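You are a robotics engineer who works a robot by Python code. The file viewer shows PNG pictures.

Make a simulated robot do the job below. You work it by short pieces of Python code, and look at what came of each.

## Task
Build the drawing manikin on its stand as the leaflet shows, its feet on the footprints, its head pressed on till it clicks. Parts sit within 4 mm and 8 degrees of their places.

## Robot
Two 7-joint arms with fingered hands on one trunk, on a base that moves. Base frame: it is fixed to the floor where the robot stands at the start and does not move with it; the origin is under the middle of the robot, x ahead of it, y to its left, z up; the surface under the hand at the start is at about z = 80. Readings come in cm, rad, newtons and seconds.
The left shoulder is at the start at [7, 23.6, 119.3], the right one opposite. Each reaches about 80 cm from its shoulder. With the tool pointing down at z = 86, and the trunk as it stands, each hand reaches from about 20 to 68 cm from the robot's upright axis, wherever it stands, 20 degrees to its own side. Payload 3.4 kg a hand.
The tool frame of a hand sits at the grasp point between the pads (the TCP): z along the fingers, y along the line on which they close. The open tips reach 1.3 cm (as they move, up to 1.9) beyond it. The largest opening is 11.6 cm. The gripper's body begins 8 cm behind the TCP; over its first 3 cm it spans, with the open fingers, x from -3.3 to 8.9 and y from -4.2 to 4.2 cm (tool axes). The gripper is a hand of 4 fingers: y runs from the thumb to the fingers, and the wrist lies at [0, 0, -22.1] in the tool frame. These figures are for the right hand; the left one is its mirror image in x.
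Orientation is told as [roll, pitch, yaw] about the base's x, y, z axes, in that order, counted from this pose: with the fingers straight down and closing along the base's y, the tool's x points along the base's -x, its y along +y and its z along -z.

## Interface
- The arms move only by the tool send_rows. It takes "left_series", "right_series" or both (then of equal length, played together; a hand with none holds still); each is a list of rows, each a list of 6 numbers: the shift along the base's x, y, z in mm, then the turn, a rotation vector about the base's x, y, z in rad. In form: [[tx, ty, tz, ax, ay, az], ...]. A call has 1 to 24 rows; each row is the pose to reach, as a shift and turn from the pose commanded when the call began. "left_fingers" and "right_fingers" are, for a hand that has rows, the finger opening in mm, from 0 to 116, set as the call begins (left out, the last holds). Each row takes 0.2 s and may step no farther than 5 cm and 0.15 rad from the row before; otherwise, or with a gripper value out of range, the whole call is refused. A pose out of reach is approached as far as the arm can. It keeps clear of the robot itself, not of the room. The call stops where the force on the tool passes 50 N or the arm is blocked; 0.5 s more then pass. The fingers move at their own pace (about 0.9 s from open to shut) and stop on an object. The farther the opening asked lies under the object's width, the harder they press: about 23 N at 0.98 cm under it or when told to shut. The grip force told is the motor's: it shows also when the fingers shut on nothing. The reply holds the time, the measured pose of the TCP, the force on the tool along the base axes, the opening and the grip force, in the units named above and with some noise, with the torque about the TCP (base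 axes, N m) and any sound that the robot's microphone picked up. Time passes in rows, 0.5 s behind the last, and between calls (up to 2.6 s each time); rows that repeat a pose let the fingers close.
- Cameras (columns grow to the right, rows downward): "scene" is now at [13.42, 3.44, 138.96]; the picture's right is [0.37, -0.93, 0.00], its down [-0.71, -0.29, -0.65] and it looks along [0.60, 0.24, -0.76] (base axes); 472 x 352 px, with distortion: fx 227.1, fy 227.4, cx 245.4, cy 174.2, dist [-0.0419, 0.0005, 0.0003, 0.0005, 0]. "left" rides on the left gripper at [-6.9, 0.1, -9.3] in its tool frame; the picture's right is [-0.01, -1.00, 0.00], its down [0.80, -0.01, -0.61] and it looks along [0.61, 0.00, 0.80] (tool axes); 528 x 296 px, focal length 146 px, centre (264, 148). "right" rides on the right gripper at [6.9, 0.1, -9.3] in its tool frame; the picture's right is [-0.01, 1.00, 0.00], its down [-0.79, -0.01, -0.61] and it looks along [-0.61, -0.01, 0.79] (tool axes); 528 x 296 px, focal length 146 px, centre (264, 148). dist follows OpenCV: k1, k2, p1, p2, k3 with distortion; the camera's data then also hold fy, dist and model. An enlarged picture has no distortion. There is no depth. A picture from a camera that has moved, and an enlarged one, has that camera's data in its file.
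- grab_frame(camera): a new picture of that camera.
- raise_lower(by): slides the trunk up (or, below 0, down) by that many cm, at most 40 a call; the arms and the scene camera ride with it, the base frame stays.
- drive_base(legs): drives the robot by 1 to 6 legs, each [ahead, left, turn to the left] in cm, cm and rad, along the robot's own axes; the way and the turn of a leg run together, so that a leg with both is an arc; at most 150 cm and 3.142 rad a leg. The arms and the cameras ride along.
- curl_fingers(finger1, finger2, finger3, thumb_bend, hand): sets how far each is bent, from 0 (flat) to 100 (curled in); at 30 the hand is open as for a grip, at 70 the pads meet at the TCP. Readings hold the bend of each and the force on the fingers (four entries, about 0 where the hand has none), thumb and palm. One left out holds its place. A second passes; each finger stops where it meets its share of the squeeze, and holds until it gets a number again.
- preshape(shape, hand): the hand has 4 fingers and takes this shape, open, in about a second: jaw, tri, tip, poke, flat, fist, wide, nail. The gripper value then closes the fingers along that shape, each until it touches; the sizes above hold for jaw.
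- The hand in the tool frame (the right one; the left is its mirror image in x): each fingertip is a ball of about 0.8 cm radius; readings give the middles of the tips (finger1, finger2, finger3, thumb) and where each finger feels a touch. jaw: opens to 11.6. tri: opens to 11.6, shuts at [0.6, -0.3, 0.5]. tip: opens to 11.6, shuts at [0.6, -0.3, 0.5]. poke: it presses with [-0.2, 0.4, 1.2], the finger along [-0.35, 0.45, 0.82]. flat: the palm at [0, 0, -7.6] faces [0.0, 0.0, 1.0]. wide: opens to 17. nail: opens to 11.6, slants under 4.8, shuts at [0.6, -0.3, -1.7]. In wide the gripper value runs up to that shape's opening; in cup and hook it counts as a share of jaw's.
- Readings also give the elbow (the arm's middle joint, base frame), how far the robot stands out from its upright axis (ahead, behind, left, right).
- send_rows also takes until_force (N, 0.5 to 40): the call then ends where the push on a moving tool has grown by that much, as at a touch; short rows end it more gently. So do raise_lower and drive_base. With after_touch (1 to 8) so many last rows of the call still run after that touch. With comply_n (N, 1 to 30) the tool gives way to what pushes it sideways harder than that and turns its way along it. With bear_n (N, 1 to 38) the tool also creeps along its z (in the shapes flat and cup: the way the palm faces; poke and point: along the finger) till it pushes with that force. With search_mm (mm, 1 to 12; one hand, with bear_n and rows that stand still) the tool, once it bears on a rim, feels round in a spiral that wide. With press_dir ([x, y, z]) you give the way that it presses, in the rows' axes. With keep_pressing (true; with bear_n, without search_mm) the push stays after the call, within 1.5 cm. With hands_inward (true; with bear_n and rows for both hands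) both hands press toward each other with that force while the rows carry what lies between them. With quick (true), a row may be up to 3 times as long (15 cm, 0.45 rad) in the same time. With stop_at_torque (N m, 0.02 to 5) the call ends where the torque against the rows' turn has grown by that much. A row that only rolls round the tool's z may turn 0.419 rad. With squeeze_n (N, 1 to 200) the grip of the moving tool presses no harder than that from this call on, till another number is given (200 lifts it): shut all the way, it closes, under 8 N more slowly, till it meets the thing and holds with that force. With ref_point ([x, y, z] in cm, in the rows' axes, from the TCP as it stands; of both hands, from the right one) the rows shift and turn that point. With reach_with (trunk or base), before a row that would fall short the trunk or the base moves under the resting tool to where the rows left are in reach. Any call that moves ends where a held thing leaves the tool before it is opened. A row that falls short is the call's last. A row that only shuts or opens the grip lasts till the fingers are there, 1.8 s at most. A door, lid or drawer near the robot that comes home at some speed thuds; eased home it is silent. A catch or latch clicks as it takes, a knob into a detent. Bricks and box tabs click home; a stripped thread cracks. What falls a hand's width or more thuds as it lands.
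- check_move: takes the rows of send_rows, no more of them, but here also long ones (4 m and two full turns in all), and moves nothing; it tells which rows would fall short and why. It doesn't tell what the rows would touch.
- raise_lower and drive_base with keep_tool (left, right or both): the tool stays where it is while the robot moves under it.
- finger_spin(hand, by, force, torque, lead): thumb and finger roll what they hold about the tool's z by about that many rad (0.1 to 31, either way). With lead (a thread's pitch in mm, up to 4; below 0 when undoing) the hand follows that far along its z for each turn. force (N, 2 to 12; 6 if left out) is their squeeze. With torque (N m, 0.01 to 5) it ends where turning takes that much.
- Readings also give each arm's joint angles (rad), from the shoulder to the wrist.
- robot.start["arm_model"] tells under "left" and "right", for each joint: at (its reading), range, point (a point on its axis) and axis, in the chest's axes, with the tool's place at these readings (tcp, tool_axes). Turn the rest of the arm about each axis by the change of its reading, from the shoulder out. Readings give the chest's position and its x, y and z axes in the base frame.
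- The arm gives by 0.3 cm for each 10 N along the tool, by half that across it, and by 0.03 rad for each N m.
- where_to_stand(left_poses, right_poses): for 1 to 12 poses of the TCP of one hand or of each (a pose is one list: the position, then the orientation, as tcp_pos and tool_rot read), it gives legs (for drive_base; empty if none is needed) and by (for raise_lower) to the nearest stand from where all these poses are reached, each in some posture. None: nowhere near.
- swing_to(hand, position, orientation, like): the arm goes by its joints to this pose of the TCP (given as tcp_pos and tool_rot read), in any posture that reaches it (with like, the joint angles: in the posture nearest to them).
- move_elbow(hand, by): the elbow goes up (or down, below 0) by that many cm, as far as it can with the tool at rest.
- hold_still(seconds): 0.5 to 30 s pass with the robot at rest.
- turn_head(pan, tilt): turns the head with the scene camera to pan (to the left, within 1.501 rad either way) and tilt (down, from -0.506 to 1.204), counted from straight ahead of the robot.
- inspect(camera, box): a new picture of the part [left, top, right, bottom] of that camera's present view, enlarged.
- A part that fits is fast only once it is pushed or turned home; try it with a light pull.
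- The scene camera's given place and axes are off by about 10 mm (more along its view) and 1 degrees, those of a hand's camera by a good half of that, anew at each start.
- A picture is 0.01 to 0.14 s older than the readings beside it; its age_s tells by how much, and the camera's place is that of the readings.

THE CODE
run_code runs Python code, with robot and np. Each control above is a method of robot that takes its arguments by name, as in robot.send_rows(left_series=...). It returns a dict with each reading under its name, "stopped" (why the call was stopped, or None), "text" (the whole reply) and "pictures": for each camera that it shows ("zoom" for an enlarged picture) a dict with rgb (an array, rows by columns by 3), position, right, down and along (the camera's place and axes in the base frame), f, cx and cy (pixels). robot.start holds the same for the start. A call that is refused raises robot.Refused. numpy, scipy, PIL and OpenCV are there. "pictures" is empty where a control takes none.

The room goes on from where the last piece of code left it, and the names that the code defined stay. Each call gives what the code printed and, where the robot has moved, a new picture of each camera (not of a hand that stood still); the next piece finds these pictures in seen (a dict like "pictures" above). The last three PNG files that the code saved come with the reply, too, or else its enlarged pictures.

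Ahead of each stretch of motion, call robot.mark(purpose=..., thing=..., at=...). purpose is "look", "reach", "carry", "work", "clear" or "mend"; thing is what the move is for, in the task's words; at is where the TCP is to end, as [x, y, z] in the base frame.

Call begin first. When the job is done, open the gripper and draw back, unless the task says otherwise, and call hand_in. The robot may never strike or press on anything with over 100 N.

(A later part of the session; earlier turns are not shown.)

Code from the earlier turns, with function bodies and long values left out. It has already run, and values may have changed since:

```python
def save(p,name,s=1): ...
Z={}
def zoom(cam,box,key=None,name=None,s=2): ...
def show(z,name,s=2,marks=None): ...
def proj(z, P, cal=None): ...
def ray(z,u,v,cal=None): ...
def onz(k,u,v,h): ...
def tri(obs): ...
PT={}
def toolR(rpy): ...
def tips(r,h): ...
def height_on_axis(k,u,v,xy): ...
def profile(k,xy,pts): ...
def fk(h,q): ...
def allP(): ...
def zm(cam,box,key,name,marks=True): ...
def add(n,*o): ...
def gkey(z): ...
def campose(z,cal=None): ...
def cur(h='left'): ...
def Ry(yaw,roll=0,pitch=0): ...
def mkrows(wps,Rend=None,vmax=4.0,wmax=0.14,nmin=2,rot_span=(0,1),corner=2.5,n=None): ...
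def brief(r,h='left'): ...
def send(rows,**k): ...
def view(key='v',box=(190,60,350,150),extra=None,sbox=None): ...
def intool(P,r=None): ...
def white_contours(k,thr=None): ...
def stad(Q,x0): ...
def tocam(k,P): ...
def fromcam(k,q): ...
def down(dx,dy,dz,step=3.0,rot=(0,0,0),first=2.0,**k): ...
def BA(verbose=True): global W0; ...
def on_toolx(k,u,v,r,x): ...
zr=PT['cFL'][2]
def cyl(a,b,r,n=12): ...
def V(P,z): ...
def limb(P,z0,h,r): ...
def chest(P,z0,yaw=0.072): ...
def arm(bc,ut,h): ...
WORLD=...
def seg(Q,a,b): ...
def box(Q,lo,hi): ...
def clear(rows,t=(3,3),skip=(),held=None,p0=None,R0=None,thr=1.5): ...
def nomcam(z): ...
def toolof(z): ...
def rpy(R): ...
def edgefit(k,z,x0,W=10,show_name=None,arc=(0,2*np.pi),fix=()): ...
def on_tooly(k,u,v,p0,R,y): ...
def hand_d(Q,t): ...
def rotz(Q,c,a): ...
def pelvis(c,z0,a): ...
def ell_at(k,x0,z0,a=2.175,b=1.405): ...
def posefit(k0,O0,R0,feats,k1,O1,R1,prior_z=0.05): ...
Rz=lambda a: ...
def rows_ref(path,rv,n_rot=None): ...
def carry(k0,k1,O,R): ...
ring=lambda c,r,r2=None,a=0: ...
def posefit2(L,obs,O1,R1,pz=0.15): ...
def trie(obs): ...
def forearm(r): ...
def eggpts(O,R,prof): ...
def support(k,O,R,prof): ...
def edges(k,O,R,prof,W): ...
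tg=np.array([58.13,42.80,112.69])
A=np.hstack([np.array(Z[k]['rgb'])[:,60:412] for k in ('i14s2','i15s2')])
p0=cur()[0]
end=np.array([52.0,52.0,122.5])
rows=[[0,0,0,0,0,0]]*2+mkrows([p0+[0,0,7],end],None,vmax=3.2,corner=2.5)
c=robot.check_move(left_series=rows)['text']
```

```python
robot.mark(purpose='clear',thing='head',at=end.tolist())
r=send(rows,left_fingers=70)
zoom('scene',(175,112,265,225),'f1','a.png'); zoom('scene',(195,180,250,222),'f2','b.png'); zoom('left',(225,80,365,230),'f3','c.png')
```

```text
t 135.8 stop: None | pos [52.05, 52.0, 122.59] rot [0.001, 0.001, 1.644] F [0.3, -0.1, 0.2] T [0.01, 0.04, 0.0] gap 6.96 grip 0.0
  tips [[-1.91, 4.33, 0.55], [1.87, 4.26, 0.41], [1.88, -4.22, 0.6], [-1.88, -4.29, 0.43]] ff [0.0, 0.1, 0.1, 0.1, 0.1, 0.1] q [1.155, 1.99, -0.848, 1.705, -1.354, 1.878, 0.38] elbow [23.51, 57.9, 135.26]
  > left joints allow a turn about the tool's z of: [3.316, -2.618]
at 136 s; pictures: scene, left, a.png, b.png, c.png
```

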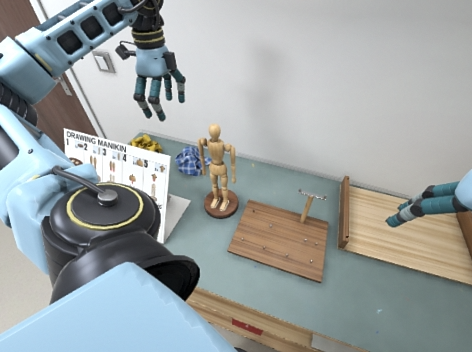

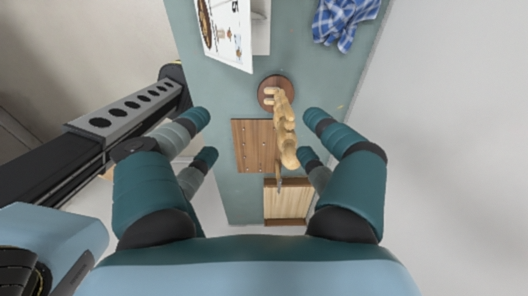

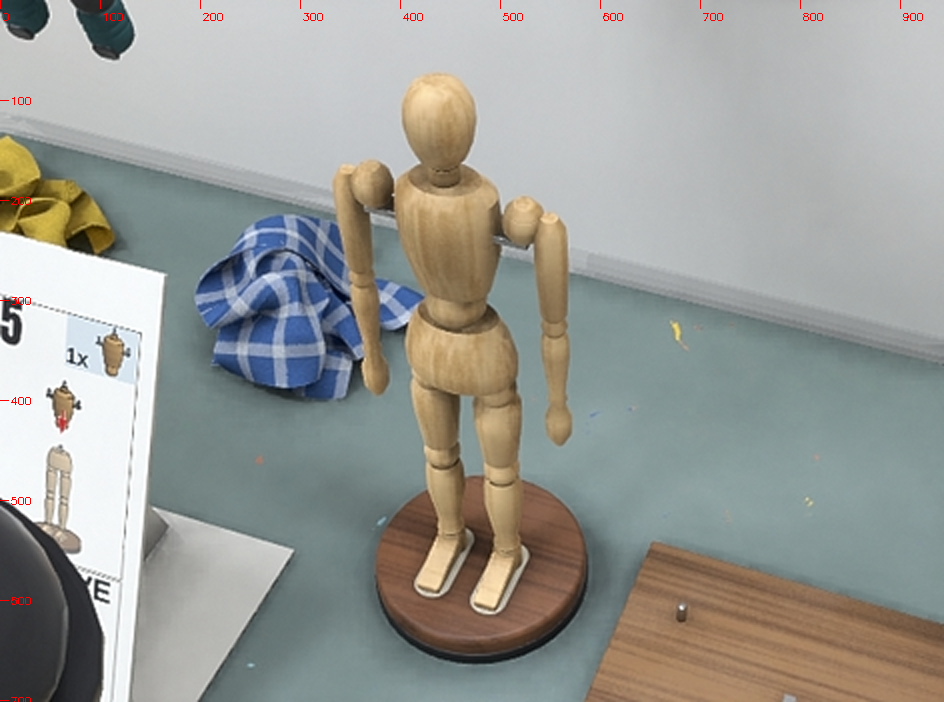

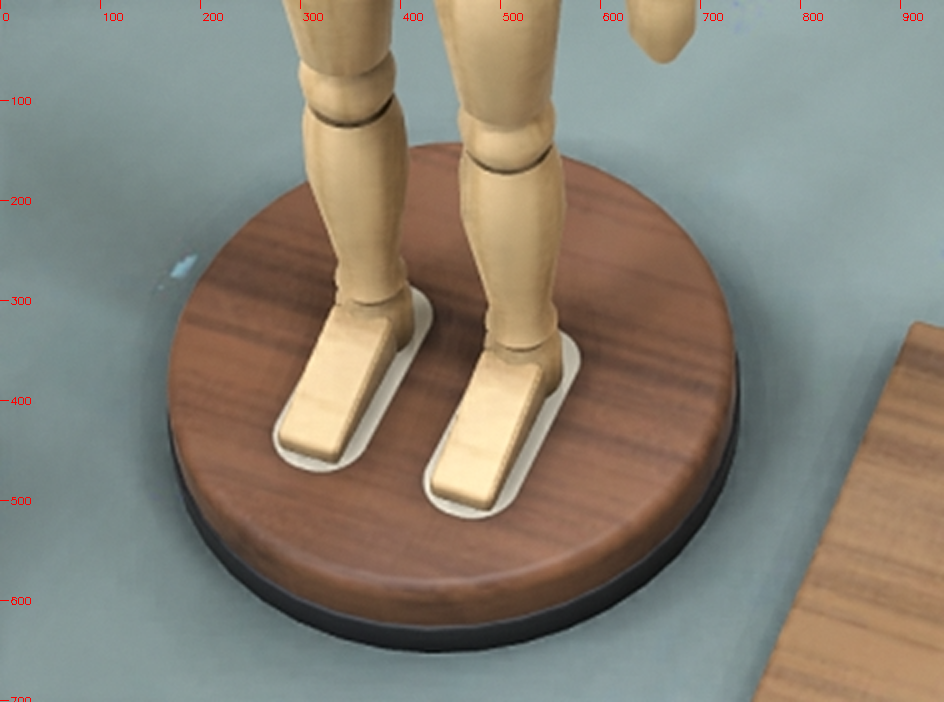

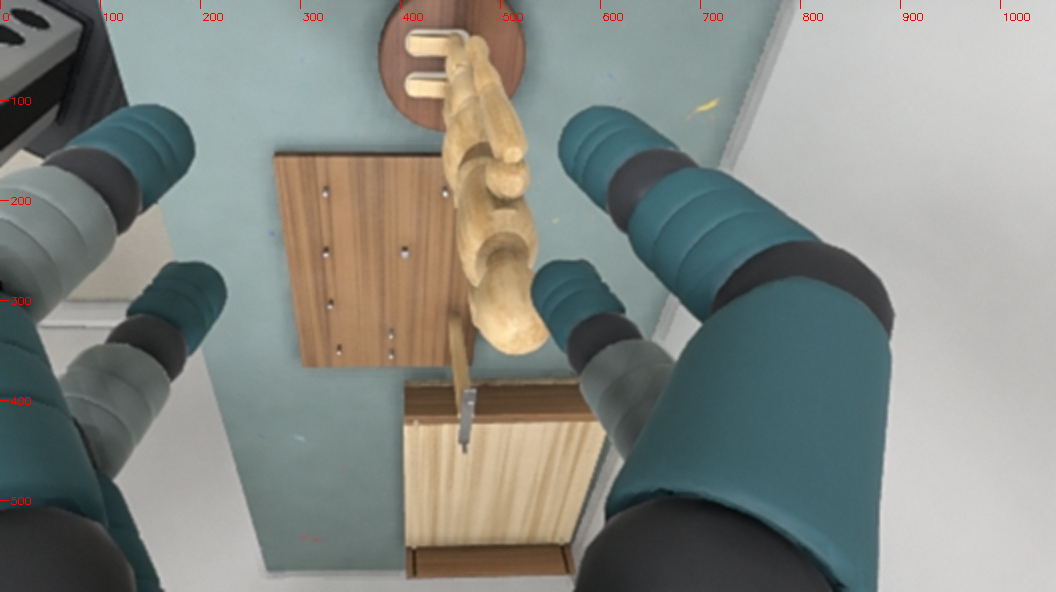

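```python
z=zoom('left',(245,72,305,116),'f4','a.png')
zs=82.2
for nm,pg_,uv in [('A',PT['pA'],[(280,441),(335,452)]),('B',PT['pB'],[(432,487),(491,498)])]:
    m=np.mean([onz('f2',u,v,zs+0.5) for u,v in uv],0); print(nm,'foot heading',np.degrees(np.arctan2(*(pg_-m)[1::-1])).round(1),'print 4.1')
c=(PT['pA']+PT['pB'])/2; print('stand centre',c)
print('head centre',trie([('f1',439,122),('f3',510,305)]))
bl=trie([('f1',371,164),('f3',509,188)]); print('left ball top',bl)
hl=trie([('f1',375,374),('f3',478,46)]); print('left hand',hl, hl[0]-bl[0])
br=onz('f1',523,203,bl[0][2]); hr=onz('f1',558,421,hl[0][2]); print('right ball top',br,'hand',hr-br)
print('rack corner now',onz('f1',652,543,zr),'was',PT['cBL'])
zoom('scene',(190,115,245,170),'f5','b.png')
```

```text
A foot heading 5.3 print 4.1
B foot heading 5.7 print 4.1
stand centre [58.15926975 42.75740885 83.46968687]
head centre (array([ 58.16549696,  42.74286273, 113.69249944]), [[0.3, -0.4], [-0.4, -0.4]])
left ball top (array([ 57.93766724,  46.56232825, 110.31301078]), [[-0.1, 0.1], [0.1, 0.1]])
left hand (array([58.00743966, 48.23856215, 95.5569492 ]), [[0.9, -0.6], [-0.6, -0.7]]) [  0.06977242   1.6762339  -14.75606158]
right ball top [ 58.29067867  38.78759589 110.31301078] hand [  0.60778058  -1.16871105 -14.75606158]
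rack corner now [63.78752354 33.78067932 81.25709089] was [63.85033882 33.76226094 81.25561737]
at 136 s; pictures: a.png, b.png
```

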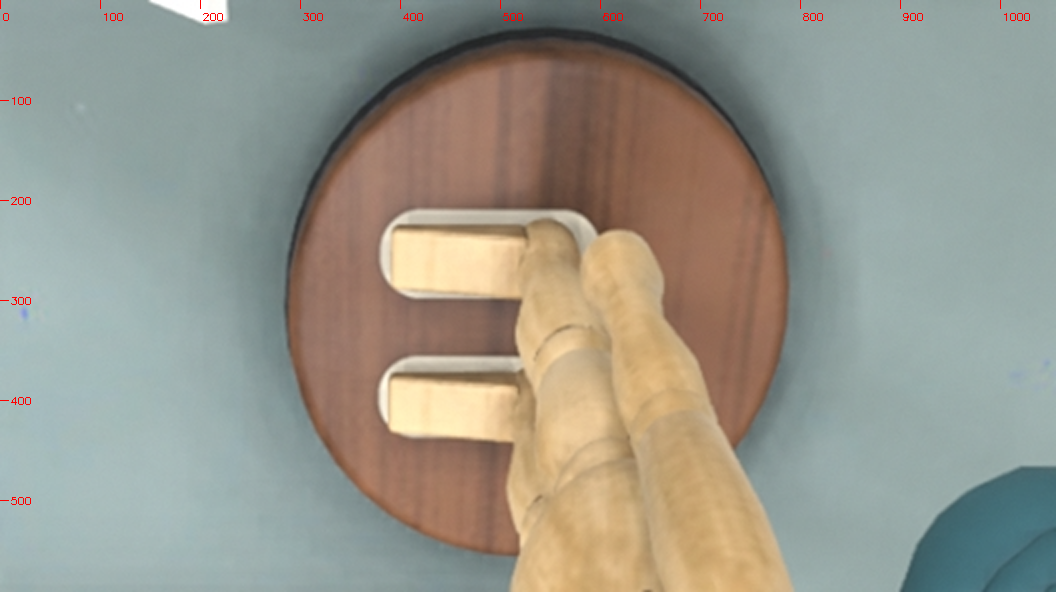

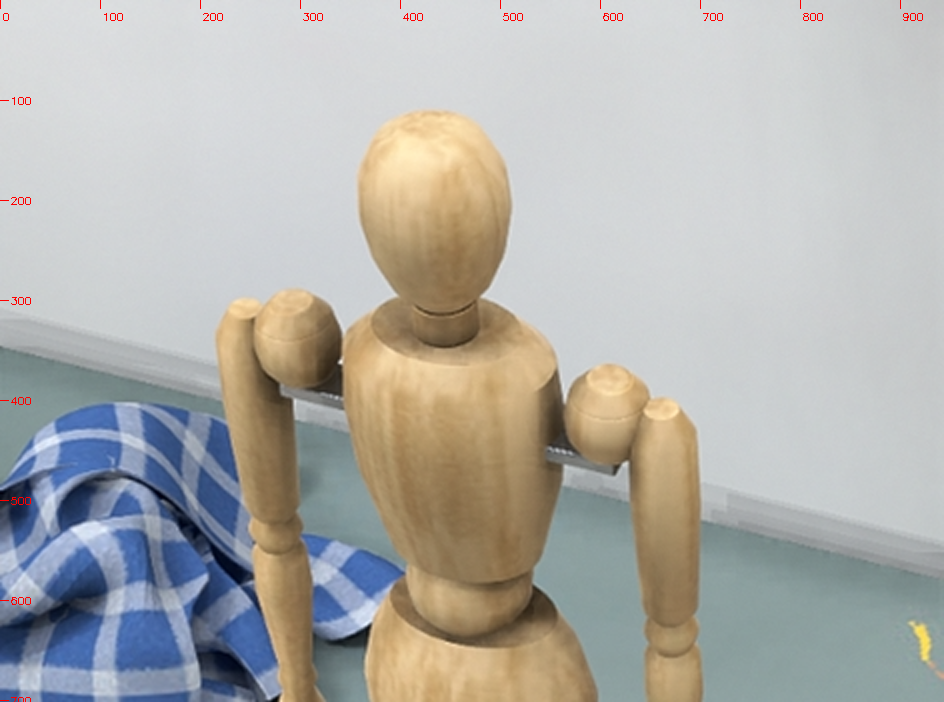

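Request:
hand_in()

```text
Handed in.
```

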